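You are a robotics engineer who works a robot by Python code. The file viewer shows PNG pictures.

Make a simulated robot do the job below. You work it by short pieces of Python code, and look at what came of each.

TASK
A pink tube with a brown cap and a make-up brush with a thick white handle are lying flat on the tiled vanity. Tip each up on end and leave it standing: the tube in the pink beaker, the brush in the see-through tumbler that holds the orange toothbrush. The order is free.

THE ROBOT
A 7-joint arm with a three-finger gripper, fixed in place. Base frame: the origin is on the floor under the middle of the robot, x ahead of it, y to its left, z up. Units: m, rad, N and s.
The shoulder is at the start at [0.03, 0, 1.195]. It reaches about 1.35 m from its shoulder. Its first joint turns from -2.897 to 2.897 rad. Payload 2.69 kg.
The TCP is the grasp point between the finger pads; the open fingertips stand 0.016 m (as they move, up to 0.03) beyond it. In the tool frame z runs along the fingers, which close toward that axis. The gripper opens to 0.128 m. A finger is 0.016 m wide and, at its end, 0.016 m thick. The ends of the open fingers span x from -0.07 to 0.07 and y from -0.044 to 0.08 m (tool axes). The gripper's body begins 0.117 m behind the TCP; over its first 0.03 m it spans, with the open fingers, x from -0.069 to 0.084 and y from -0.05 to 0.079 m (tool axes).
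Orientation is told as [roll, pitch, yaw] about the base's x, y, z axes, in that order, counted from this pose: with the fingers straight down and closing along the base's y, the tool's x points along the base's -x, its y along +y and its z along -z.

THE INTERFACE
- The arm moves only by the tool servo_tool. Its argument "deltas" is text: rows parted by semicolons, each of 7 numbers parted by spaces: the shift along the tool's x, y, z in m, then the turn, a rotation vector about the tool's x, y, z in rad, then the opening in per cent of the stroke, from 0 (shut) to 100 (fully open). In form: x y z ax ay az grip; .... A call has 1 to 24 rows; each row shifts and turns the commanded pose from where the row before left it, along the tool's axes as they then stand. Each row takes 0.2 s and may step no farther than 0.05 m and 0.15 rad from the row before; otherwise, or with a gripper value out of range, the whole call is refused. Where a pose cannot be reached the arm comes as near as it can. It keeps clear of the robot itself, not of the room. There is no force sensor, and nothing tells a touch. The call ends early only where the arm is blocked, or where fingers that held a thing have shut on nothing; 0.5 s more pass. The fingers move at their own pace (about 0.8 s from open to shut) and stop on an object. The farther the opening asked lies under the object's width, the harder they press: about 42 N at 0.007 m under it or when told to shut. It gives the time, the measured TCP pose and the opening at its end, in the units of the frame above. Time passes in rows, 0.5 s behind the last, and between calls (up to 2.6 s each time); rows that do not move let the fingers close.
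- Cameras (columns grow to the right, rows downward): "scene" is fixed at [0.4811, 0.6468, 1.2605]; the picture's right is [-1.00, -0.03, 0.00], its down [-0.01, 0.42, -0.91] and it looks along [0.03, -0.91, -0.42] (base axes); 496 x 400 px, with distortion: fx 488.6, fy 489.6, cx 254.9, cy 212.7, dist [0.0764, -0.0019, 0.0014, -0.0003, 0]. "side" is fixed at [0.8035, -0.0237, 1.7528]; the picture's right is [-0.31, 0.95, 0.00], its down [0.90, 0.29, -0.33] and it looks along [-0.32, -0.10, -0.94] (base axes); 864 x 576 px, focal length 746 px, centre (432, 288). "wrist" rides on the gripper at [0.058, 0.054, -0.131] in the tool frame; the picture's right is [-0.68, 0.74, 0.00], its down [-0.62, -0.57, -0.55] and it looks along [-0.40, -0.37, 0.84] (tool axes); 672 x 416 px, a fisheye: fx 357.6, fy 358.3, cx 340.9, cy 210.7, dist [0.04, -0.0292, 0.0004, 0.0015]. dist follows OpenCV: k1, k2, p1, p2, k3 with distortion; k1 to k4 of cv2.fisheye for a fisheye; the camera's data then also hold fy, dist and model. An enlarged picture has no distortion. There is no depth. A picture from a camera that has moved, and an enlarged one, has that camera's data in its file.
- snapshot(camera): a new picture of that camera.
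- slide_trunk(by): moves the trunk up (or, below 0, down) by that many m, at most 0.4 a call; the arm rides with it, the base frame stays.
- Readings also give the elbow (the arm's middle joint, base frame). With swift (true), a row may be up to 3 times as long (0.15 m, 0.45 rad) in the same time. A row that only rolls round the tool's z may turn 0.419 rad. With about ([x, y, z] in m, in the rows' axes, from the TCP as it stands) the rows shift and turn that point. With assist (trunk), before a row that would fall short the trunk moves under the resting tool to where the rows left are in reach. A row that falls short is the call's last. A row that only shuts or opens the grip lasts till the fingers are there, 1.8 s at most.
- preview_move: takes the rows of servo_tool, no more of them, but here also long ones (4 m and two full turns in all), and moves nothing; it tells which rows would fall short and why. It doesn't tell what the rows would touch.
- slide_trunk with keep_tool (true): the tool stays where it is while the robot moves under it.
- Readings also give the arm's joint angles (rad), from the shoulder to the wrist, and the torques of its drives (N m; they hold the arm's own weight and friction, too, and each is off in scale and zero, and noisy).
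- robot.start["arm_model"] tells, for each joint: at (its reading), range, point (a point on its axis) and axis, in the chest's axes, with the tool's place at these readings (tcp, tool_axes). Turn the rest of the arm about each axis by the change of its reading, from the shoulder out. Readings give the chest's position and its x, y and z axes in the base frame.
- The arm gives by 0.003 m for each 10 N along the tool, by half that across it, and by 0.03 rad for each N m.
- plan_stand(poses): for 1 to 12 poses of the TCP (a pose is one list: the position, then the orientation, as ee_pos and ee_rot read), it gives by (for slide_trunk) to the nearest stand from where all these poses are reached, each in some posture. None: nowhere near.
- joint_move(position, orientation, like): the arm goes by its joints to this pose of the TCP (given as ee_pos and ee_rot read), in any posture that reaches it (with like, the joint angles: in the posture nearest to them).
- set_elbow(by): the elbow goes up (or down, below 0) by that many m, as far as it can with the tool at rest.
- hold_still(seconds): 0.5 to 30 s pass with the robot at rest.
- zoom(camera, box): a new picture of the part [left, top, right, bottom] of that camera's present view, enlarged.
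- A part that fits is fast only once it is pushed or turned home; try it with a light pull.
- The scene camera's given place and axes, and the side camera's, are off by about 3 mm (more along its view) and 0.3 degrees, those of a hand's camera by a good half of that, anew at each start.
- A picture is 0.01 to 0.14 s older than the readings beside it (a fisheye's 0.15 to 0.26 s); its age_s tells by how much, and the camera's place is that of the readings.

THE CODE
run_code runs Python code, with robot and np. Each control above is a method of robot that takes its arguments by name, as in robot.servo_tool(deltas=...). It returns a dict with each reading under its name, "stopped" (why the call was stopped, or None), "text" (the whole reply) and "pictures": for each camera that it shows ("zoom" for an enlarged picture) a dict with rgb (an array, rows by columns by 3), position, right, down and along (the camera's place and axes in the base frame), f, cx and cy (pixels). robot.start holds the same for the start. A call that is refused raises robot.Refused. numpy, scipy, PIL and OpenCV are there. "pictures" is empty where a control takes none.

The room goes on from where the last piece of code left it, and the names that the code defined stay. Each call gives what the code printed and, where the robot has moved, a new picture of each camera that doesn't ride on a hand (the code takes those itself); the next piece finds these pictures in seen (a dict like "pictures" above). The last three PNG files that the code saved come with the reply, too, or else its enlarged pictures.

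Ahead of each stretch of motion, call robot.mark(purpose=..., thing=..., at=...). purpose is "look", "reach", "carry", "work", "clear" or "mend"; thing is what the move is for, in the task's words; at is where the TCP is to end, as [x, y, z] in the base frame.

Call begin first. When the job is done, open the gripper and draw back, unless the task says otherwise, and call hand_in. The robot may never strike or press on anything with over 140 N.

Request:
begin()

```text
The code runs in /workdir/runs/start0.
time: 0.0
ee_pos: [0.4269, -0.4083, 1.1143]
ee_rot: [-0.001, 0.001, 0.0]
opening: 0.1281
joint angles: [0.798, -0.026, 0.492, 1.826, 0.0, 0.85, -0.798]
joint torques: [-0.96, -25.59, -19.07, -16.17, -0.14, 0.25, -0.15]
elbow: [0.1388, -0.1119, 1.6981]
trunk travel left (down, up): [-0.142, 0.208]
chest position: [-0.0013, -0.0001, 1.1942]
chest axes: [[1.0, 0.0003, -0.0001], [-0.0003, 1.0, 0.0], [0.0001, 0.0, 1.0]]
at 0 s; pictures: scene, side
```

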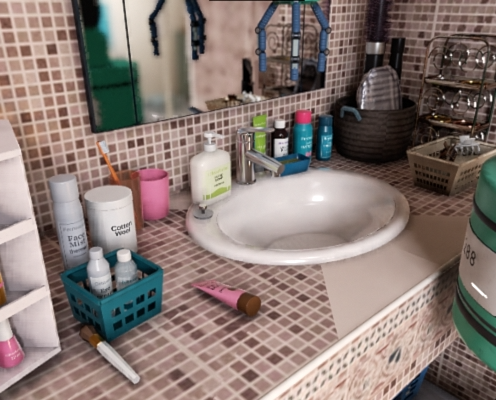

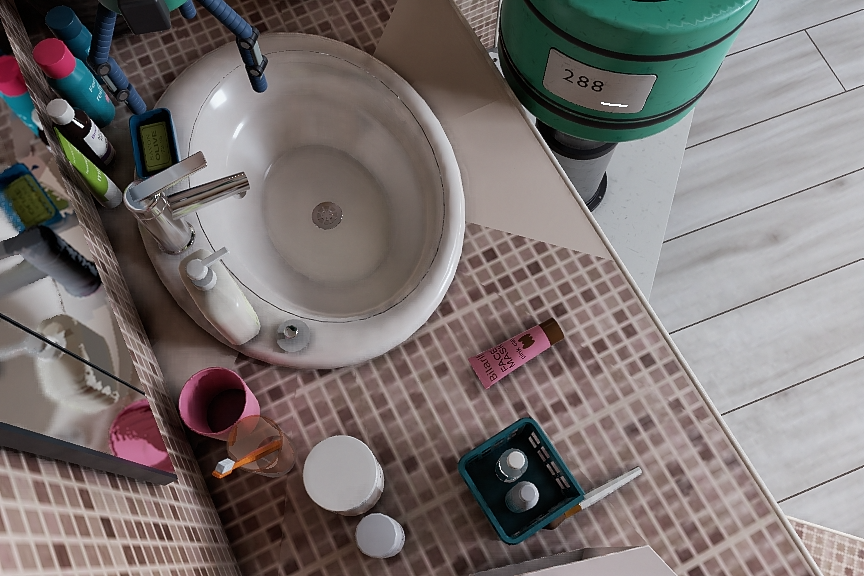

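```python
import json
from PIL import Image
s=robot.start
print({k:v for k,v in s.items() if k not in('pictures',)})
for k,p in s['pictures'].items():
    print(k,{a:b for a,b in p.items() if a!='rgb'})
def sv(p,n): Image.fromarray(p['rgb']).save(n)
Z={}
def zm(cam,box,n):
    r=robot.zoom(camera=cam,box=box); p=r['pictures']['zoom']; Z[n]=p; sv(p,n+'.png'); print(n,p['rgb'].shape,{a:b for a,b in p.items() if a!='rgb'}); return p
zm('side',[440,390,660,570],'a')
zm('side',[160,350,330,500],'b')
zm('side',[450,290,590,410],'c')
```

```text
{'stopped': None, 'text': 'time: 0.0\nee_pos: [0.4269, -0.4083, 1.1143]\nee_rot: [-0.001, 0.001, 0.0]\nopening: 0.1281\njoint angles: [0.798, -0.026, 0.492, 1.826, 0.0, 0.85, -0.798]\njoint torques: [-0.96, -25.59, -19.07, -16.17, -0.14, 0.25, -0.15]\nelbow: [0.1388, -0.1119, 1.6981]\ntrunk travel left (down, up): [-0.142, 0.208]\nchest position: [-0.0013, -0.0001, 1.1942]\nchest axes: [[1.0, 0.0003, -0.0001], [-0.0003, 1.0, 0.0], [0.0001, 0.0, 1.0]]', 'time': 0.0, 'ee_pos': [0.4269, -0.4083, 1.1143], 'ee_rot': [-0.001, 0.001, 0.0], 'opening': 0.1281, 'joint angles': [0.798, -0.026, 0.492, 1.826, 0.0, 0.85, -0.798], 'joint torques': [-0.96, -25.59, -19.07, -16.17, -0.14, 0.25, -0.15], 'elbow': [0.1388, -0.1119, 1.6981], 'trunk travel left (down, up)': [-0.142, 0.208], 'chest position': [-0.0013, -0.0001, 1.1942], 'chest axes': [[1.0, 0.0003, -0.0001], [-0.0003, 1.0, 0.0], [0.0001, 0.0, 1.0]], 'arm_model': {'at': [0.79762, -0.02548, 0.49166, 1.82492, 0.0, 0.85067, -0.79796], 'range': [[-2.86234, 2.86234], [-1.46608, 2.05949], [-0.45379, 1.65806], [0.03491, 2.56563], [-2.86234, 2.86234], [-2.00713, 2.00713], [-3.00197, 3.00197]], 'point': [[0.0299, 0.0, -0.1777], [0.0299, 0.0, 0.0003], [0.025, 0.0051, 0.2758], [0.1396, -0.1123, 0.5018],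 [0.2458, -0.2212, 0.4282], [0.4274, -0.4073, 0.2001], [0.4274, -0.4073, 0.1301]], 'axis': [[0.0001, 0.0, -1.0], [0.7158, 0.6984, 0.0], [0.7158, 0.6984, 0.0], [0.7158, 0.6984, 0.0], [0.525, -0.5381, -0.6595], [0.7157, 0.6984, -0.0001], [0.0, -0.0001, -1.0]], 'slides': [False, False, False, False, False, False, False], 'tcp': [0.4274, -0.4073, -0.0799], 'tool_axes': [[-1.0, -0.0003, 0.0], [-0.0003, 1.0, -0.0001], [0.0, -0.0001, -1.0]]}}
scene {'position': array([0.4811, 0.6468, 1.2605]), 'right': array([-0.9996, -0.0293,  0.    ]), 'down': array([-0.0123,  0.4188, -0.908 ]), 'along': array([ 0.0266, -0.9076, -0.419 ]), 'f': 488.6, 'cx': 254.9, 'cy': 212.7, 'fy': 489.6, 'dist': array([ 0.0764, -0.0019,  0.0014, -0.0003,  0.    ]), 'model': 'radial', 'age_s': 0.069}
wrist {'position': array([ 0.3703, -0.3525,  1.2452]), 'right': array([ 0.6762,  0.7367, -0.0014]), 'down': array([ 0.6162, -0.5647,  0.5489]), 'along': array([ 0.4036, -0.3721, -0.8358]), 'f': 357.6, 'cx': 340.9, 'cy': 210.7, 'fy': 358.3, 'dist': array([ 0.04  , -0.0292,  0.0004,  0.0015]), 'model': 'fisheye', 'age_s': 0.227}
side {'position': array([ 0.8035, -0.0237,  1.7528]), 'right': array([-0.3099,  0.9508,  0.    ]), 'down': array([ 0.8959,  0.292 , -0.3349]), 'along': array([-0.3184, -0.1038, -0.9423]), 'f': 745.8, 'cx': 432.0, 'cy': 288.0, 'age_s': 0.065}
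a (576, 864, 3) {'position': array([ 0.8035, -0.0237,  1.7528]), 'right': array([-0.3099,  0.9508,  0.    ]), 'down': array([ 0.8959,  0.292 , -0.3349]), 'along': array([-0.3184, -0.1038, -0.9423]), 'f': 2386.6, 'cx': 54.4, 'cy': -326.4, 'age_s': 0.065}
b (576, 864, 3) {'position': array([ 0.8035, -0.0237,  1.7528]), 'right': array([-0.3099,  0.9508,  0.    ]), 'down': array([ 0.8959,  0.292 , -0.3349]), 'along': array([-0.3184, -0.1038, -0.9423]), 'f': 2863.9, 'cx': 1150.1, 'cy': -238.1, 'age_s': 0.065}
c (576, 864, 3) {'position': array([ 0.8035, -0.0237,  1.7528]), 'right': array([-0.3099,  0.9508,  0.    ]), 'down': array([ 0.8959,  0.292 , -0.3349]), 'along': array([-0.3184, -0.1038, -0.9423]), 'f': 3579.9, 'cx': 9.6, 'cy': -9.6, 'age_s': 0.065}
at 0 s; pictures: a.png, b.png, c.png
```

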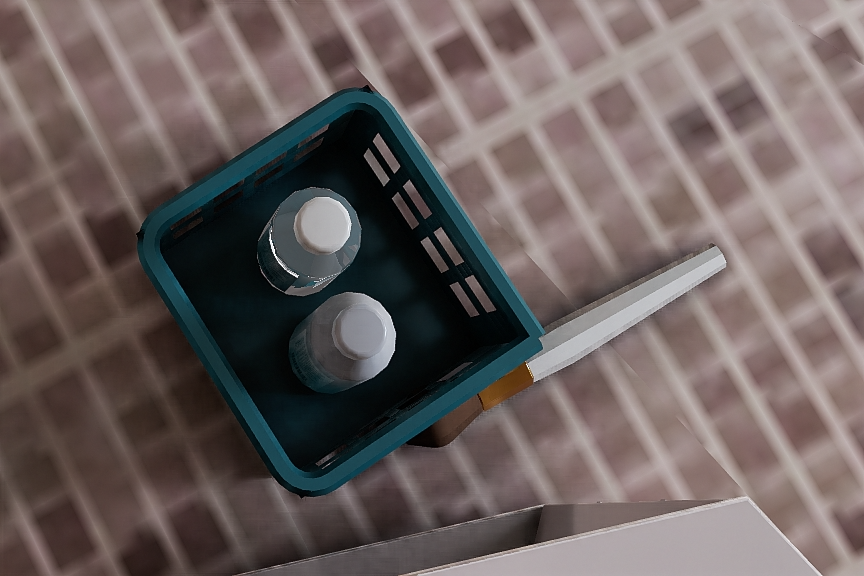

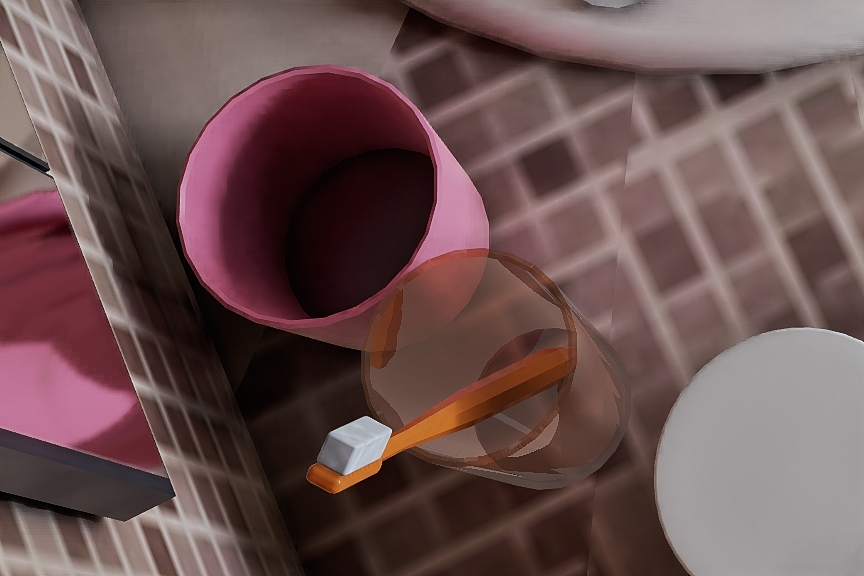

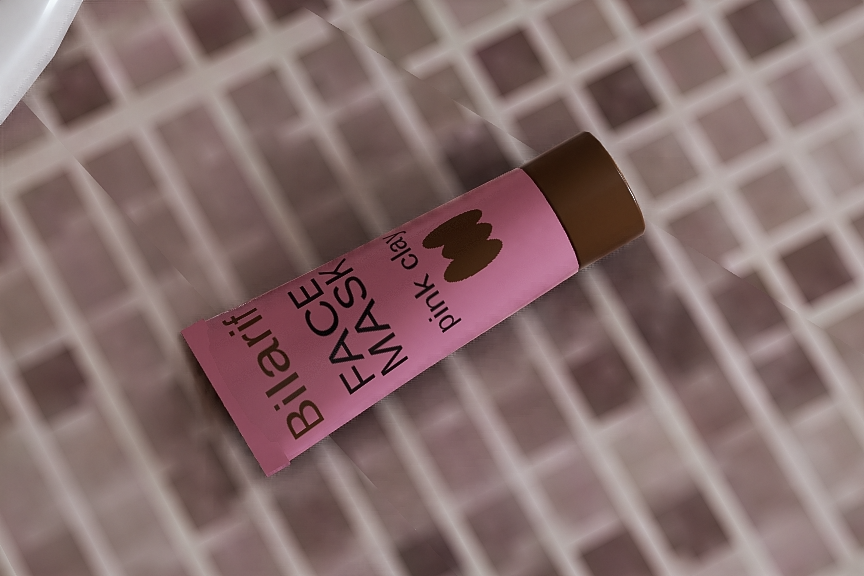

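```python
zm('scene',[20,230,190,400],'d')
zm('scene',[70,120,200,240],'e')
zm('scene',[180,255,280,335],'f')
```

```text
d (394, 496, 3) {'position': array([0.4811, 0.6468, 1.2605]), 'right': array([-0.9996, -0.0293,  0.    ]), 'down': array([-0.0123,  0.4188, -0.908 ]), 'along': array([ 0.0266, -0.9076, -0.419 ]), 'f': 1149.5, 'cx': 594.9, 'cy': -39.7, 'age_s': 0.069}
e (394, 496, 3) {'position': array([0.4811, 0.6468, 1.2605]), 'right': array([-0.9996, -0.0293,  0.    ]), 'down': array([-0.0123,  0.4188, -0.908 ]), 'along': array([ 0.0266, -0.9076, -0.419 ]), 'f': 1612.1, 'cx': 639.9, 'cy': 304.3, 'age_s': 0.069}
f (394, 496, 3) {'position': array([0.4811, 0.6468, 1.2605]), 'right': array([-0.9996, -0.0293,  0.    ]), 'down': array([-0.0123,  0.4188, -0.908 ]), 'along': array([ 0.0266, -0.9076, -0.419 ]), 'f': 2428.3, 'cx': 371.2, 'cy': -209.1, 'age_s': 0.069}
at 0 s; pictures: d.png, e.png, f.png
```

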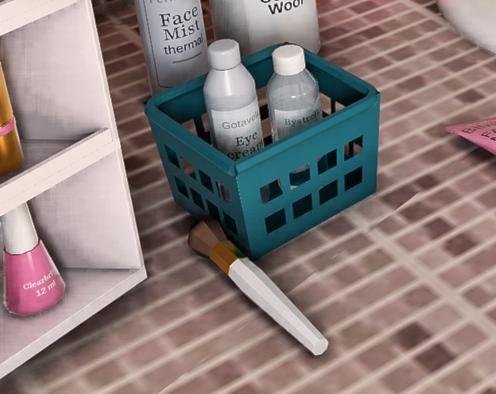

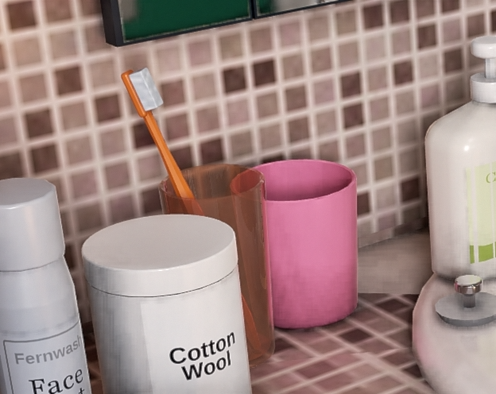

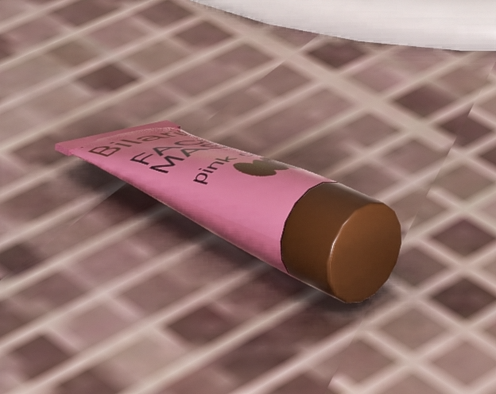

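```python
sv(s['pictures']['wrist'],'w0.png')
zm('scene',[130,0,370,130],'g')
zm('side',[40,0,340,200],'h')
```

```text
g (394, 496, 3) {'position': array([0.4811, 0.6468, 1.2605]), 'right': array([-0.9996, -0.0293,  0.    ]), 'down': array([-0.0123,  0.4188, -0.908 ]), 'along': array([ 0.0266, -0.9076, -0.419 ]), 'f': 1016.2, 'cx': 257.9, 'cy': 435.8, 'age_s': 0.069}
h (576, 864, 3) {'position': array([ 0.8035, -0.0237,  1.7528]), 'right': array([-0.3099,  0.9508,  0.    ]), 'down': array([ 0.8959,  0.292 , -0.3349]), 'along': array([-0.3184, -0.1038, -0.9423]), 'f': 2147.9, 'cx': 1129.0, 'cy': 829.4, 'age_s': 0.065}
at 0 s; pictures: w0.png, g.png, h.png
```

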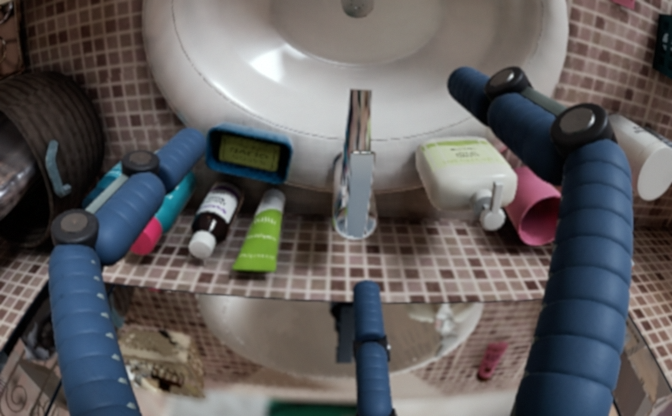

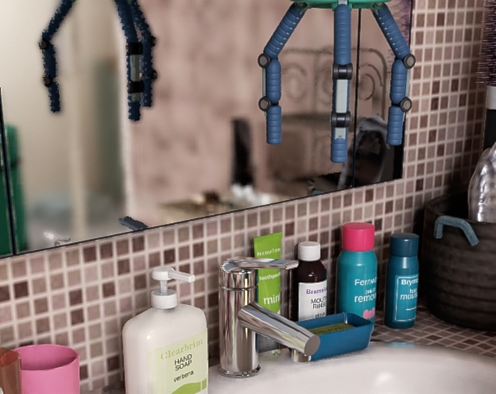

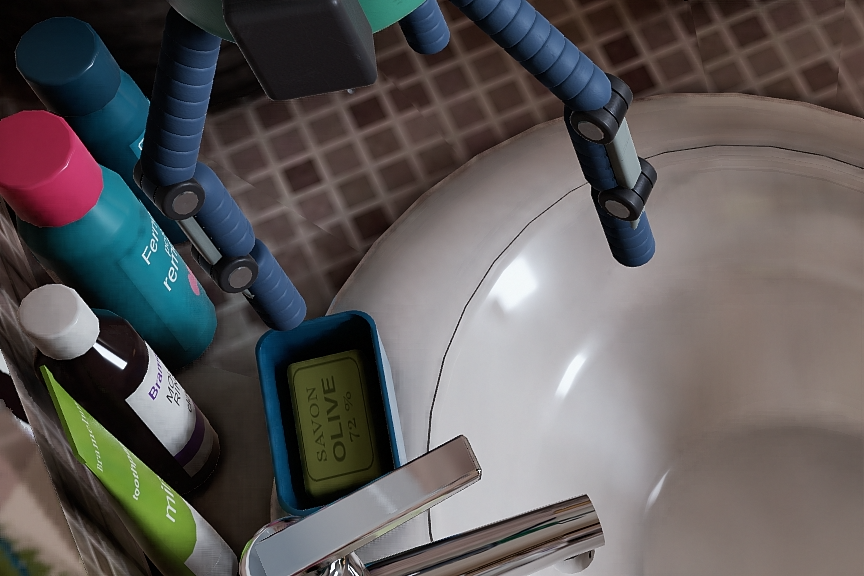

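```python
import cv2
from scipy.spatial.transform import Rotation as Rot
np.set_printoptions(precision=4,suppress=True,linewidth=150)
Z['scene']=s['pictures']['scene'];Z['side']=s['pictures']['side'];Z['w0']=s['pictures']['wrist']
def ray(p,u,v):
    if isinstance(p,str): p=Z[p]
    K=np.array([[p['f'],0,p['cx']],[0,p.get('fy',p['f']),p['cy']],[0,0,1.]])
    pt=np.array([[[u,v]]],float)
    if p.get('model')=='fisheye': x,y=cv2.fisheye.undistortPoints(pt,K,np.array(p['dist'],float))[0,0]
    elif p.get('model')=='radial': x,y=cv2.undistortPoints(pt,K,np.array(p['dist'],float))[0,0]
    else: x,y=(u-p['cx'])/p['f'],(v-p['cy'])/p['f']
    d=x*np.array(p['right'])+y*np.array(p['down'])+np.array(p['along'])
    return np.array(p['position'],float),d/np.linalg.norm(d)
def proj(p,X):
    if isinstance(p,str): p=Z[p]
    X=np.atleast_2d(np.array(X,float)); Rm=np.array([p['right'],p['down'],p['along']],float)
    c=(X-p['position'])@Rm.T
    K=np.array([[p['f'],0,p['cx']],[0,p.get('fy',p['f']),p['cy']],[0,0,1.]])
    if p.get('model')=='fisheye': return cv2.fisheye.projectPoints(c[None],np.zeros(3),np.zeros(3),K,np.array(p['dist'],float))[0][0]
    D=np.array(p['dist'],float) if p.get('model')=='radial' else np.zeros(5)
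    return cv2.projectPoints(c,np.zeros(3),np.zeros(3),K,D)[0][:,0]
def tri(*obs):
    A=np.zeros((3,3));b=np.zeros(3);rs=[ray(*o) for o in obs]
    for o,d in rs:
        M=np.eye(3)-np.outer(d,d);A+=M;b+=M@o
    X=np.linalg.solve(A,b)
    return X,[round(float(np.linalg.norm(np.cross(X-o,d))),4) for o,d in rs]
def onz(p,u,v,z):
    o,d=ray(p,u,v);return o+d*(z-o[2])/d[2]
print('crimp1',tri(('c',181,333),('f',178,121)))
print('crimp2',tri(('c',268,476),('f',55,145)))
print('cap end',tri(('c',615,182),('f',365,253)))
print('cap top end',tri(('c',624,177),('f',368,204)))
print('brush end',tri(('a',721,257),('d',320,347)))
print('ferrule',tri(('a',530,371),('d',238,264)))
print('basket corners',tri(('a',541,340),('d',237,168)),tri(('a',368,88),('d',380,93)),tri(('a',303,497),('d',146,103)))
print('toothbrush top',tri(('b',318,478),('e',126,73)))
print('mirror corner',tri(('b',174,496),('e',124,45)),tri(('b',125,520),('e',106,44)))
print('shelf',tri(('a',543,505),('d',146,277)))
print('soap top',tri(('side',197,269),('scene',210,133)))
print('plug',tri(('side',290,332),('scene',203,205)))
print('bottle caps',tri(('a',323,224),('d',289,51)),tri(('a',359,331),('d',224,46)))
```

```text
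crimp1 (array([ 0.5661, -0.0526,  0.8138]), [0.0011, 0.0011])
crimp2 (array([ 0.6006, -0.0187,  0.8262]), [0.0029, 0.0029])
cap end (array([0.4975, 0.0466, 0.8329]), [0.0032, 0.0032])
cap top end (array([0.4987, 0.0467, 0.8495]), [0.001, 0.001])
brush end (array([0.6368, 0.1884, 0.8243]), [0.002, 0.002])
ferrule (array([0.6993, 0.1288, 0.8278]), [0.0011, 0.0011])
basket corners (array([0.6947, 0.1201, 0.8876]), [0.0011, 0.0011]) (array([0.6298, 0.0391, 0.8885]), [0.0022, 0.0022]) (array([0.7707, 0.0553, 0.8883]), [0.0013, 0.0013])
toothbrush top (array([ 0.803 , -0.2506,  0.9908]), [0.0029, 0.0029])
mirror corner (array([ 0.8162, -0.2828,  0.9978]), [0.0003, 0.0003]) (array([ 0.8278, -0.2918,  0.9963]), [0.0027, 0.0027])
shelf (array([0.7446, 0.1449, 0.8311]), [0.0021, 0.0021])
soap top (array([ 0.6039, -0.3632,  0.9795]), [0.0021, 0.0021])
plug (array([ 0.6128, -0.2732,  0.8528]), [0.0026, 0.0026])
bottle caps (array([0.6848, 0.035 , 0.9148]), [0.002, 0.002]) (array([0.7167, 0.0551, 0.9289]), [0.0019, 0.0019])
at 0 s; pictures: none, as the robot has not moved
```

```python
zm('scene',[92,135,178,228],'e2')
zm('scene',[0,100,130,400],'sh')
zm('side',[440,470,700,576],'sh2')
```

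```text
e2 (394, 496, 3) {'position': array([0.4811, 0.6468, 1.2605]), 'right': array([-0.9996, -0.0293,  0.    ]), 'down': array([-0.0123,  0.4188, -0.908 ]), 'along': array([ 0.0266, -0.9076, -0.419 ]), 'f': 2081.7, 'cx': 755.2, 'cy': 329.4, 'age_s': 0.069}
sh (394, 496, 3) {'position': array([0.4811, 0.6468, 1.2605]), 'right': array([-0.9996, -0.0293,  0.    ]), 'down': array([-0.0123,  0.4188, -0.908 ]), 'along': array([ 0.0266, -0.9076, -0.419 ]), 'f': 652.2, 'cx': 351.9, 'cy': 148.9, 'age_s': 0.069}
sh2 (576, 864, 3) {'position': array([ 0.8035, -0.0237,  1.7528]), 'right': array([-0.3099,  0.9508,  0.    ]), 'down': array([ 0.8959,  0.292 , -0.3349]), 'along': array([-0.3184, -0.1038, -0.9423]), 'f': 2478.4, 'cx': -26.6, 'cy': -381.0, 'age_s': 0.065}
at 0 s; pictures: e2.png, sh.png, sh2.png
```

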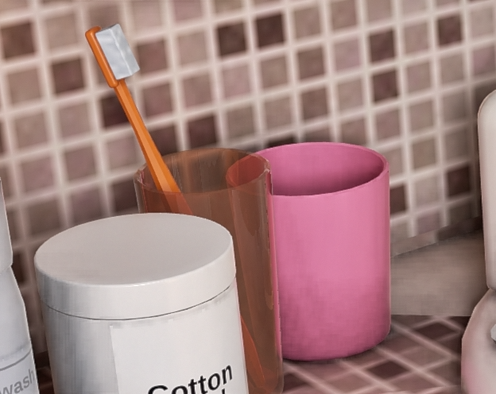

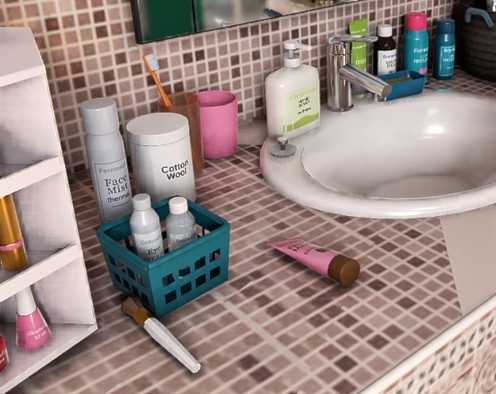

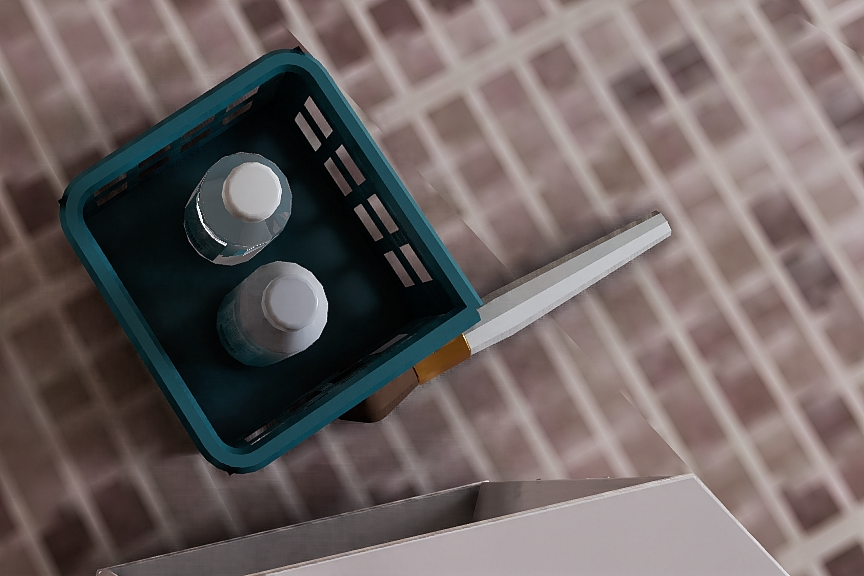

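```python
zm('wrist',[470,100,672,280],'wz')
zm('scene',[0,0,200,200],'mir')
p=robot.snapshot(camera='scene')['pictures']['scene']
Image.fromarray(p['rgb']).resize((1240,1000),Image.LANCZOS).save('big.png')
```

```text
wz (672, 672, 3) {'position': array([ 0.3703, -0.3525,  1.2452]), 'right': array([ 0.6762,  0.7367, -0.0014]), 'down': array([ 0.6162, -0.5647,  0.5489]), 'along': array([ 0.4036, -0.3721, -0.8358]), 'f': 680.3, 'cx': -256.1, 'cy': 397.0, 'age_s': 0.227}
mir (394, 496, 3) {'position': array([0.4811, 0.6468, 1.2605]), 'right': array([-0.9996, -0.0293,  0.    ]), 'down': array([-0.0123,  0.4188, -0.908 ]), 'along': array([ 0.0266, -0.9076, -0.419 ]), 'f': 978.3, 'cx': 527.9, 'cy': 419.4, 'age_s': 0.069}
at 0 s; pictures: wz.png, mir.png, big.png
```

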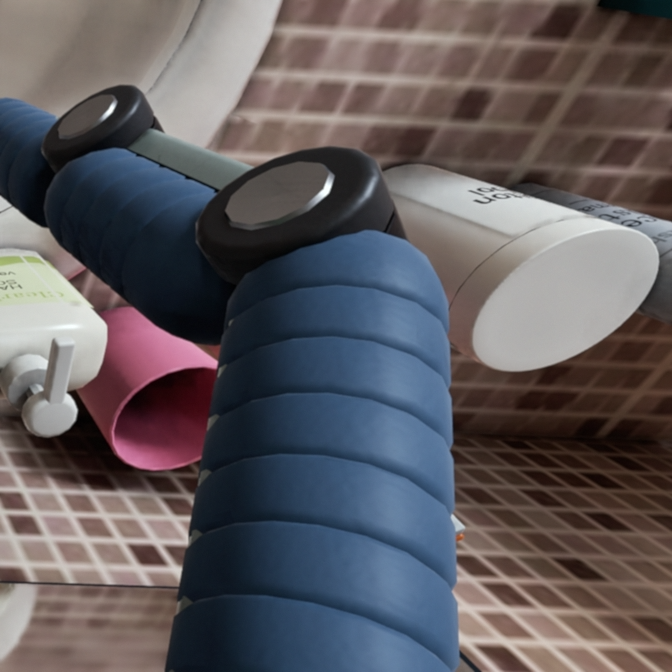

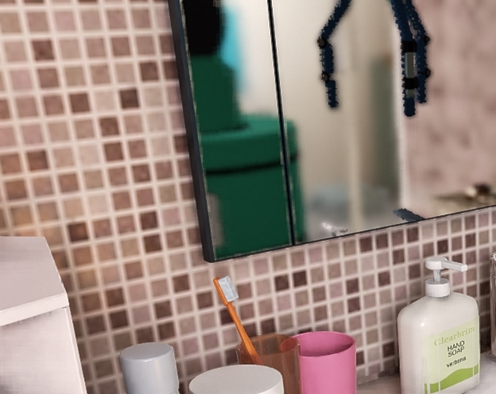

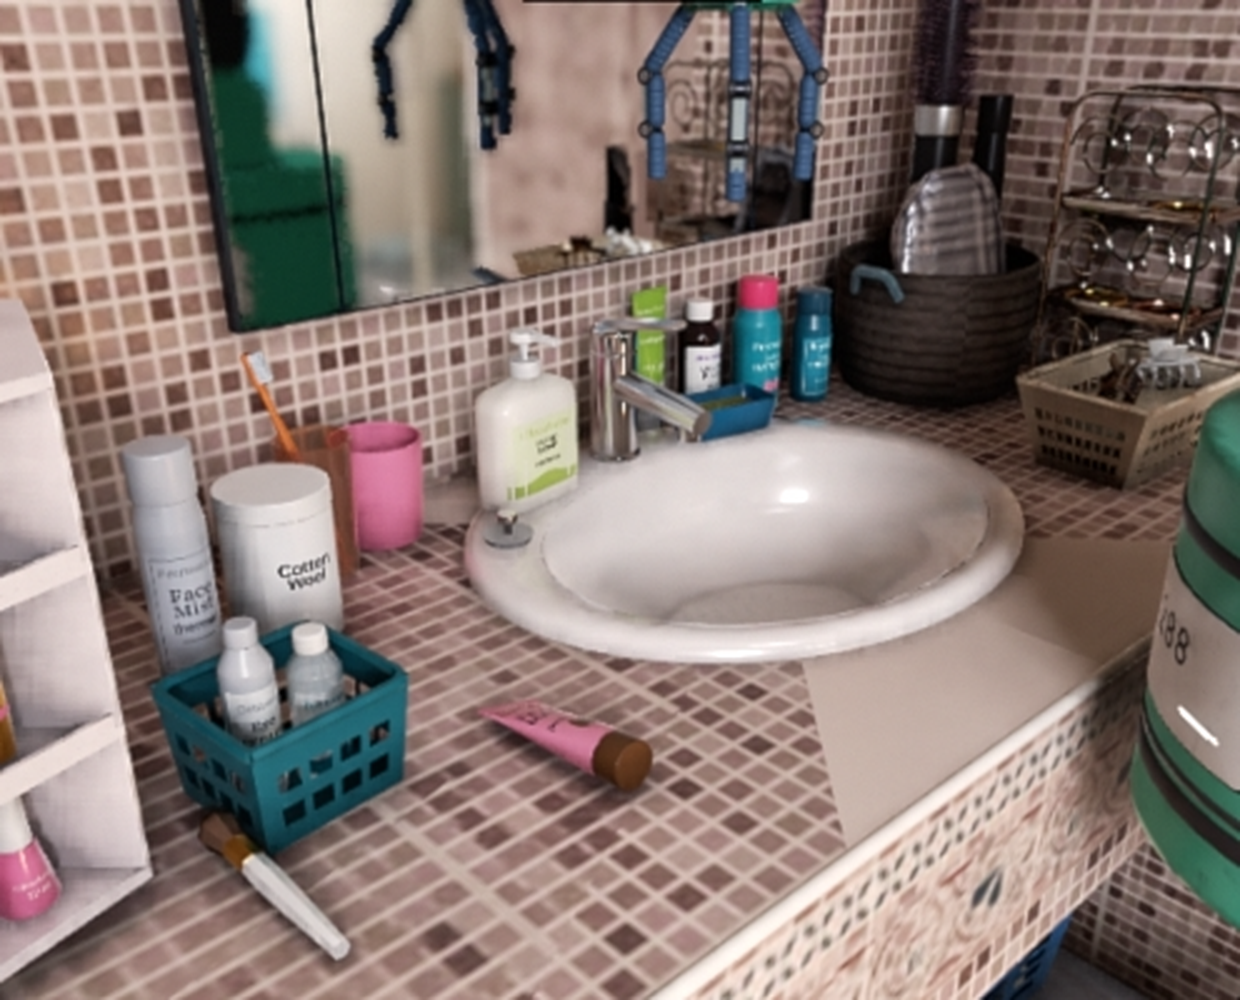

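```python
from scipy.optimize import least_squares
def fitcirc(obs,x0):
    def res(x):
        r=[]
        t=np.linspace(0,2*np.pi,720)
        P=np.c_[x[0]+x[3]*np.cos(t),x[1]+x[3]*np.sin(t),np.full_like(t,x[2])]
        for n,pts in obs:
            q=proj(n,P); dist=np.linalg.norm(x[:3]-Z[n]['position'])
            for pt in pts: r.append(np.min(np.linalg.norm(q-pt,axis=1))*dist/Z[n]['f'])
        return np.array(r)*1000
    o=least_squares(res,x0,diff_step=1e-3,x_scale=0.01);return o.x,np.round(o.fun,1)
print('beaker',fitcirc([('b',[(178,215),(200,135),(250,84),(320,65),(385,80),(430,130),(438,190),(410,265),(350,315),(290,329),(225,304)]),('e2',[(389,167),(350,145),(310,142),(270,148),(300,197),(350,190),(226,175)]),('wz',[(110,440),(150,470),(130,397),(180,368)])],[0.72,-0.3,0.92,0.04]))
print('tumbler',fitcirc([('b',[(362,370),(380,305),(425,262),(480,249),(540,270),(575,325),(573,385),(545,440),(480,468),(410,452)]),('e2',[(134,178),(160,157),(215,148),(255,154),(271,170),(240,187),(190,195)])],[0.76,-0.24,0.93,0.03]))
print('cotton',fitcirc([('side',[(303,472),(340,435),(378,474),(342,512),(313,447),(368,500)]),('e2',[(34,258),(130,213),(233,243),(140,290),(70,225),(200,275)]),('wz',[(472,335),(520,371),(658,255),(615,222),(530,255),(610,335)])],[0.77,-0.12,0.93,0.04]))
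print('mist',tri(('side',378,535),('e',20,195)))
print('shelf top corner',tri(('sh2',694,474),('mir',67,293)),tri(('sh2',694,474),('mir',44,237)))
for uv in [(694,474),(790,574),(250,574)]: print(onz('sh2',*uv,1.13))
print('shelf base',onz('d',146,277,0.815),onz('d',0,377,0.815),onz('sh2',483,482,0.815),onz('sh2',98,571,0.815))
# mirror bottom edge at z=0.997
for uv in [(215,261),(350,232),(495,205)]: print('mirror',onz('mir',*uv,0.997))
for uv in [(174,496),(100,305),(0,45)]: print('mirror side',onz('b',*uv,0.997))
for uv in [(200,294),(400,301),(520,301)]: print('mirror wrist',onz('w0',*uv,0.997))
for uv in [(240,576),(205,480)]: print('wall base',onz('side',*uv,0.815))
for uv in [(612,255),(815,570)]: print('counter edge',onz('side',*uv,0.815))
for uv in [(265,398),(450,263)]: print('counter edge',onz('scene',*uv,0.815))
print('beige corner',tri(('side',609,259),('scene',338,339)))
print('drain',tri(('side',327,215),('w0',357,3)))
```

```text
beaker (array([ 0.7264, -0.3153,  0.9027,  0.0399]), array([3.1, 1.9, 0.1, 1. , 2.3, 2.2, 0.6, 0.6, 1.1, 1.3, 3.2, 2.9, 2.9, 1.3, 0.7, 1.3, 0.3, 4.1, 4.7, 4.3, 1.5, 4.3]))
tumbler (array([ 0.7569, -0.2424,  0.9274,  0.0311]), array([0.4, 0.5, 1.2, 1.1, 0.7, 0.2, 0.7, 0.5, 1.2, 2.1, 3.1, 0.4, 0.7, 2.4, 2.4, 0.7, 0.6]))
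cotton (array([ 0.7613, -0.1459,  0.9281,  0.0405]), array([4.3, 3.7, 4.6, 3. , 0.4, 2.4, 0.9, 0.8, 1.9, 1.7, 1.8, 1.1, 0.4, 2.9, 4.2, 0.6, 0.7, 2.5]))
mist (array([ 0.8042, -0.0793,  0.9799]), [0.0002, 0.0002])
shelf top corner (array([0.7435, 0.1454, 1.1011]), [0.0014, 0.0014]) (array([0.7492, 0.1394, 1.1304]), [0.0047, 0.0047])
[0.745  0.1373 1.13  ]
[0.7597 0.1635 1.13  ]
[0.799  0.0431 1.13  ]
shelf base [0.7564 0.127  0.815 ] [0.8023 0.2058 0.815 ] [0.7414 0.1476 0.815 ] [0.8124 0.0255 0.815 ]
mirror [ 0.8185 -0.2891  0.997 ]
mirror [ 0.7077 -0.4096  0.997 ]
mirror [ 0.5564 -0.549   0.997 ]
mirror side [ 0.8159 -0.2832  0.997 ]
mirror side [ 0.7773 -0.3221  0.997 ]
mirror side [ 0.7218 -0.3776  0.997 ]
mirror wrist [ 0.4669 -0.6444  0.997 ]
mirror wrist [ 0.6128 -0.4932  0.997 ]
mirror wrist [ 0.7154 -0.3965  0.997 ]
wall base [ 0.8974 -0.2301  0.815 ]
wall base [ 0.8095 -0.3137  0.815 ]
counter edge [0.3658 0.0903 0.815 ]
counter edge [0.6817 0.4105 0.815 ]
counter edge [0.482  0.2053 0.815 ]
counter edge [ 0.1595 -0.1177  0.815 ]
beige corner (array([0.3763, 0.0887, 0.8116]), [0.0047, 0.0047])
drain (array([ 0.3858, -0.3354,  0.6988]), [0.004, 0.004])
at 0 s; pictures: none, as the robot has not moved
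```

```python
zm('scene',[245,0,345,85],'fg')
zm('wrist',[120,90,260,220],'wf1')
zm('side',[160,230,320,360],'soap')
U=np.array([1,1,0])/2**.5;N=np.array([-1,1,0])/2**.5;ZZ=np.array([0,0,1.])
RM=np.c_[U,N,ZZ]
def W(u,n,z): return RM@np.array([u,n,z])
def un(X): return np.array(X)@RM
R0=np.diag([-1.,1,-1])
def Rof(rpy): return Rot.from_euler('xyz',rpy).as_matrix()@R0
def rpy(R): return Rot.from_matrix(R@R0.T).as_euler('xyz')
am=s['arm_model'];chest=np.array(s['chest position'])
def fk(q,ch=None):
    ch=chest if ch is None else ch
    R=np.eye(3);t=np.zeros(3);pts=[]
    for i in range(7):
        a=np.array(am['axis'][i]);p=np.array(am['point'][i])
        pts.append(R@p+t+ch)
        Ri=Rot.from_rotvec(a/np.linalg.norm(a)*(q[i]-am['at'][i])).as_matrix()
        t=R@(p-Ri@p)+t;R=R@Ri
    return R@np.array(am['tcp'])+t+ch,R@np.array(am['tool_axes']).T,np.array(pts)
def ik(p,R,q0):
    q0=np.array(q0,float)
    def res(q):
        a,b,_=fk(q);return np.r_[(a-p)*10,Rot.from_matrix(b@R.T).as_rotvec(),0.003*(q-q0)]
    rg=np.array(am['range']);o=least_squares(res,np.clip(q0,rg[:,0]+1e-3,rg[:,1]-1e-3),bounds=(rg[:,0],rg[:,1]));return o.x,np.linalg.norm(o.fun[:6])
def rz(d): return Rot.from_rotvec(ZZ*np.radians(d)).as_matrix()
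def ru(d): return Rot.from_rotvec(U*np.radians(d)).as_matrix()
def rn(d): return Rot.from_rotvec(N*np.radians(d)).as_matrix()
q=s['joint angles']
Rt=rz(-135)@R0
q1,e=ik(W(.386,-.41,.845),Rt,[0,0,.5,1.8,0,.85,2.3]);print(q1,e)
qq=q1
for f in np.linspace(0,1,5):
    qq,e=ik(W(.386,-.41,.95)*(1-f)+f*W(.29,-.72,1.0),rz(12*f)@ru(-90*f)@Rt,qq);print(qq,round(e,4))
qq,e=ik(W(.29,-.72,.935),rz(12)@ru(-90)@Rt,qq);print(qq,e,un(fk(qq)[2]))
for yaw,j7 in((15,0),(135,-2.1)):
    Rb=rz(yaw)@R0
    qq,e=ik(W(.59,-.385,.845),rn(-8)@Rb,[-.2,0.2,.5,1.6,0,.85,j7]);print(qq,e)
    for f in np.linspace(0,1,5):
        qq,e=ik(W(.5,-.36,.98)*(1-f)+f*W(.36,-.69,1.0),rz(20*f)@ru(-90*f)@Rb,qq);print(qq,round(e,4))
```

```text
fg (394, 496, 3) {'position': array([0.4811, 0.6468, 1.2605]), 'right': array([-0.9996, -0.0293,  0.    ]), 'down': array([-0.0123,  0.4188, -0.908 ]), 'along': array([ 0.0266, -0.9076, -0.419 ]), 'f': 2323.6, 'cx': 58.6, 'cy': 996.6, 'age_s': 0.069}
wf1 (672, 672, 3) {'position': array([ 0.3703, -0.3525,  1.2452]), 'right': array([ 0.6762,  0.7367, -0.0014]), 'down': array([ 0.6162, -0.5647,  0.5489]), 'along': array([ 0.4036, -0.3721, -0.8358]), 'f': 1338.2, 'cx': 979.1, 'cy': 583.1, 'age_s': 0.227}
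soap (576, 864, 3) {'position': array([ 0.8035, -0.0237,  1.7528]), 'right': array([-0.3099,  0.9508,  0.    ]), 'down': array([ 0.8959,  0.292 , -0.3349]), 'along': array([-0.3184, -0.1038, -0.9423]), 'f': 3304.5, 'cx': 1282.7, 'cy': 257.0, 'age_s': 0.065}
[0.0316 0.2073 0.7609 1.805  0.0003 0.3687 2.3243] 5.637688911159229e-06
[0.0316 0.0629 0.6716 1.8698 0.0002 0.5376 2.3244] 0.0
[ 0.0345 -0.2656  1.105   1.6882 -0.6983  0.3926  2.8904] 0.0
[ 0.12   -0.6686  1.6581  1.3652 -1.038   0.3686  3.002 ] 0.1292
[ 0.2658 -0.5994  1.6581  1.2806 -1.242   0.2099  3.002 ] 0.4346
[ 0.3987 -0.4953  1.6581  1.1411 -1.3697  0.0559  3.002 ] 0.7552
[ 0.4041 -0.3638  1.6581  1.084  -1.363   0.0412  3.002 ] 0.8278974147215713 [[ 0.0202 -0.0203  1.0165]
 [ 0.0202 -0.0203  1.1945]
 [-0.0163  0.0708  1.452 ]
 [ 0.087  -0.1867  1.484 ]
 [ 0.1409 -0.3214  1.3975]
 [ 0.2299 -0.5434  1.1476]
 [ 0.2451 -0.589   1.0967]]
[-0.1834  0.3519  0.7196  1.565   0.2053  0.3975 -0.2636] 1.3960800251658364e-05
[-0.1692  0.1012  0.6434  1.7562  0.0002  0.641  -0.0928] 0.0
[-0.1584 -0.1322  0.9516  1.6768 -0.6822  0.4762  0.3953] 0.0
[-0.0956 -0.5462  1.5593  1.4002 -1.4204  0.4827  0.8972] 0.0
[ 0.0456 -0.4892  1.6581  1.3964 -2.416   0.695   1.6922] 0.0
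[ 0.2207 -0.1843  1.6581  1.2478 -2.8623  1.161   1.9817] 0.0405
[-0.1834  0.3522  0.7192  1.5652  0.2054  0.3975 -2.358 ] 1.3819161146844315e-05
[-0.1693  0.1015  0.643   1.7565  0.0002  0.6409 -2.1871] 0.0
[-0.1584 -0.132   0.9512  1.677  -0.6824  0.4761 -1.6989] 0.0
[-0.0956 -0.5459  1.5589  1.4004 -1.4207  0.4827 -1.1968] 0.0
[ 0.0455 -0.4892  1.6581  1.3964 -2.4159  0.6951 -0.4022] 0.0
[ 0.2206 -0.1842  1.6581  1.2478 -2.8623  1.1611 -0.1127] 0.0405
at 0 s; pictures: fg.png, wf1.png, soap.png
```

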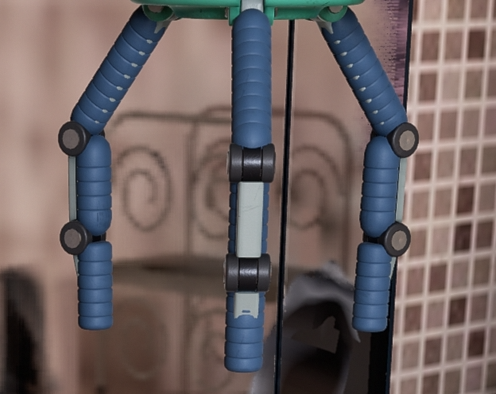

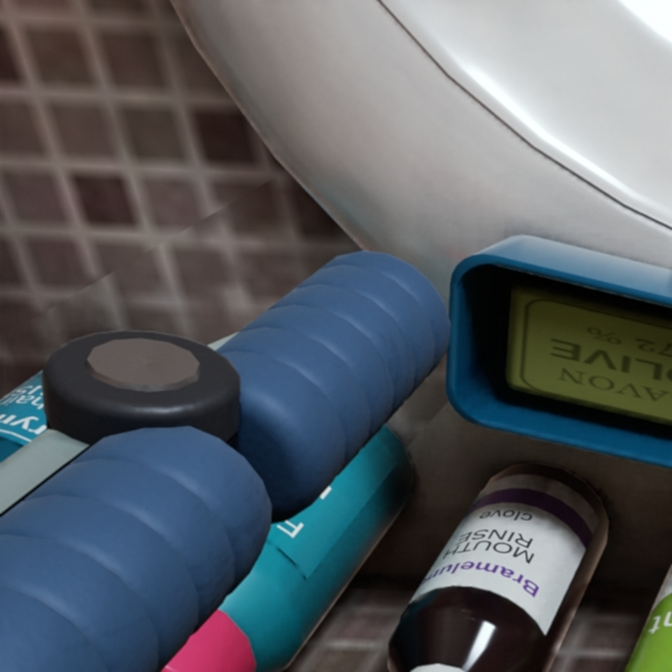

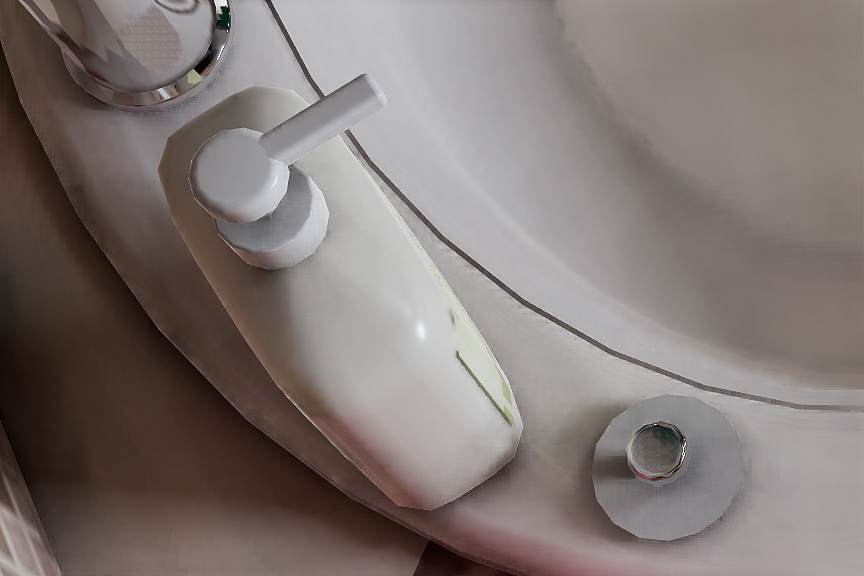

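```python
from PIL import ImageDraw
Z['wf2']=robot.zoom(camera='wrist',box=[420,40,560,170])['pictures']['zoom']
Z['wf3']=robot.zoom(camera='wrist',box=[300,260,440,400])['pictures']['zoom']
FD=[np.array([np.cos(a),np.sin(a),0]) for a in np.radians([90,210,330])]
def tipz(r): return 0.016+np.sqrt(0.064**2-(r-0.032)**2)-np.sqrt(0.064**2-0.04**2)
def circ(c,a,r,n=24):
    a=np.array(a,float);a/=np.linalg.norm(a);e1=np.cross(a,[0.3,0.5,0.81]);e1/=np.linalg.norm(e1);e2=np.cross(a,e1)
    t=np.linspace(0,2*np.pi,n+1);return np.array(c)+r*(np.outer(np.cos(t),e1)+np.outer(np.sin(t),e2))
def grip_curves(op):
    r=op/2+0.008;tz=tipz(r);C=[]
    for d in FD:
        t=np.cross(ZZ,d)
        C.append(circ(d*r+ZZ*tz,ZZ,0.006));C.append(circ(d*r+ZZ*(tz-0.003),ZZ,0.008));C.append(circ(d*r+ZZ*(tz-0.036),ZZ,0.008))
        for b in (0.041,0.088):
            for sg in(-1,1): C.append(circ(d*(r+0.012)+ZZ*(tz-b)+sg*t*0.0105,t,0.0075))
    return C
def overlay(n,curves,out,scale=1,col=(255,255,0)):
    p=Z[n] if isinstance(n,str) else n
    im=Image.fromarray(p['rgb']);im=im.resize((int(im.width*scale),int(im.height*scale)),Image.LANCZOS);d=ImageDraw.Draw(im)
    for c in curves:
        q=(proj(p,c)+0.5)*scale-0.5;d.line([tuple(x) for x in q],fill=col,width=1)
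    if out: im.save(out)
    return im
P=np.array(s['ee_pos']);R=Rof(s['ee_rot'])
cs=[c@R.T+P for c in grip_curves(0.128)]
overlay('fg',cs,'o1.png',2);overlay('h',cs,'o2.png',1.3)
im=Image.new('RGB',(672*3,672))
for i in range(3): im.paste(overlay('wf%d'%(i+1),cs,None),(672*i,0))
im.save('o3.png')
```

```text
at 0 s; pictures: o1.png, o2.png
```

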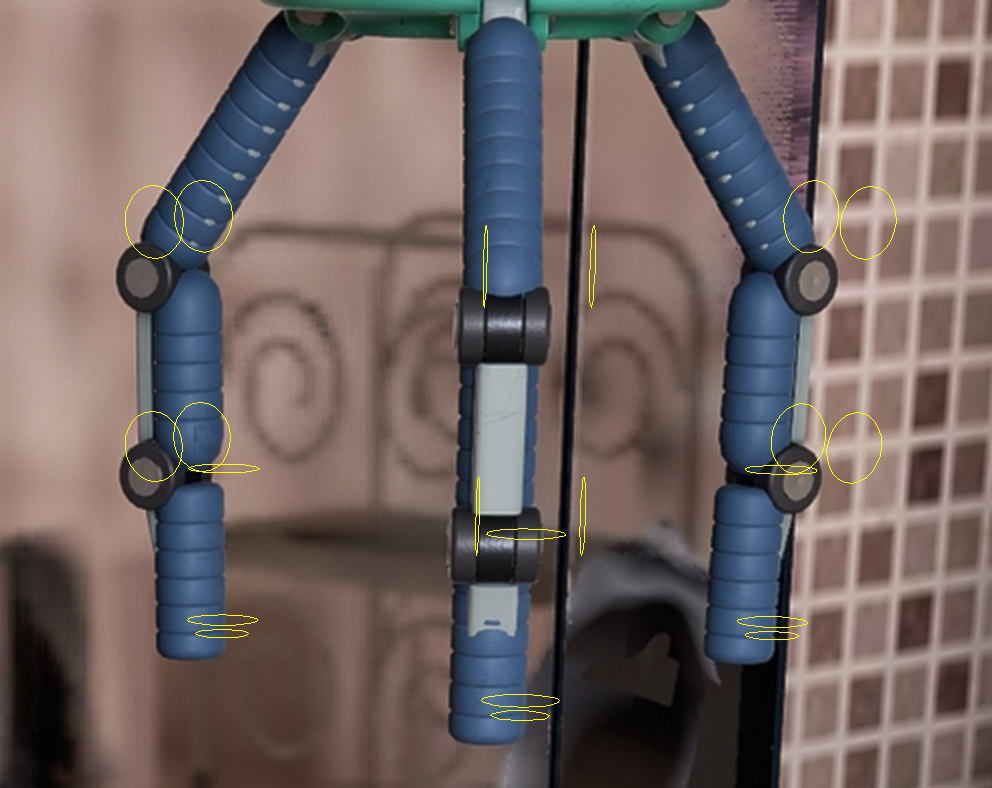

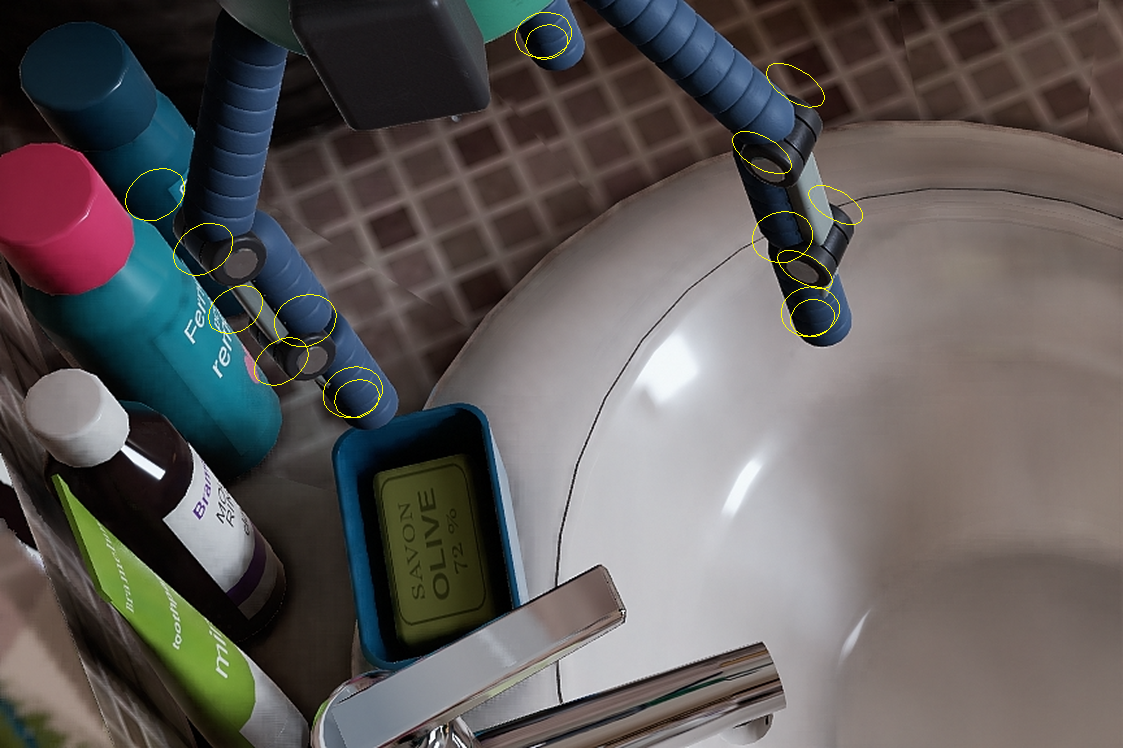

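```python
Image.open('o3.png').resize((1500,500)).save('o3b.png')
def ortho(p,z,u0,u1,n0,n1,res=0.0005):
    if isinstance(p,str): p=Z[p]
    us=np.arange(u0,u1,res);ns=np.arange(n1,n0,-res)
    uu,nn=np.meshgrid(us,ns);X=np.c_[uu.ravel(),nn.ravel(),np.full(uu.size,z)]@RM.T
    q=fproj(p,X).astype(np.float32).reshape(*uu.shape,2)
    return cv2.remap(p['rgb'],q[...,0],q[...,1],cv2.INTER_CUBIC)
def fproj(p,X):
    X=np.atleast_2d(X)
    c=(X-p['position'])@np.array([p['right'],p['down'],p['along']],float).T
    if p.get('model')=='fisheye':
        r=np.hypot(c[:,0],c[:,1])+1e-12;th=np.arctan2(r,c[:,2]);k=p['dist']
        td=th*(1+k[0]*th**2+k[1]*th**4+k[2]*th**6+k[3]*th**8);x=c[:,0]/r*td;y=c[:,1]/r*td
    else:
        x=c[:,0]/c[:,2];y=c[:,1]/c[:,2]
        if p.get('model')=='radial':
            k1,k2,p1,p2,k3=p['dist'];r2=x*x+y*y;g=1+k1*r2+k2*r2**2+k3*r2**3
            x,y=x*g+2*p1*x*y+p2*(r2+2*x*x),y*g+p1*(r2+2*y*y)+2*p2*x*y
    return np.c_[p['f']*x+p['cx'],p.get('fy',p['f'])*y+p['cy']]
Z['sA']=robot.zoom(camera='scene',box=[150,250,340,400])['pictures']['zoom']
Z['tA']=robot.zoom(camera='side',box=[360,220,780,500])['pictures']['zoom']
a=ortho('sA',.812,.18,.6,-.55,-.18,0.0007);b=ortho('tA',.812,.18,.6,-.55,-.18,0.0007)
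Image.fromarray(np.hstack([a,b])).save('or.png')
```

```text
at 0 s; pictures: o3b.png, or.png
```

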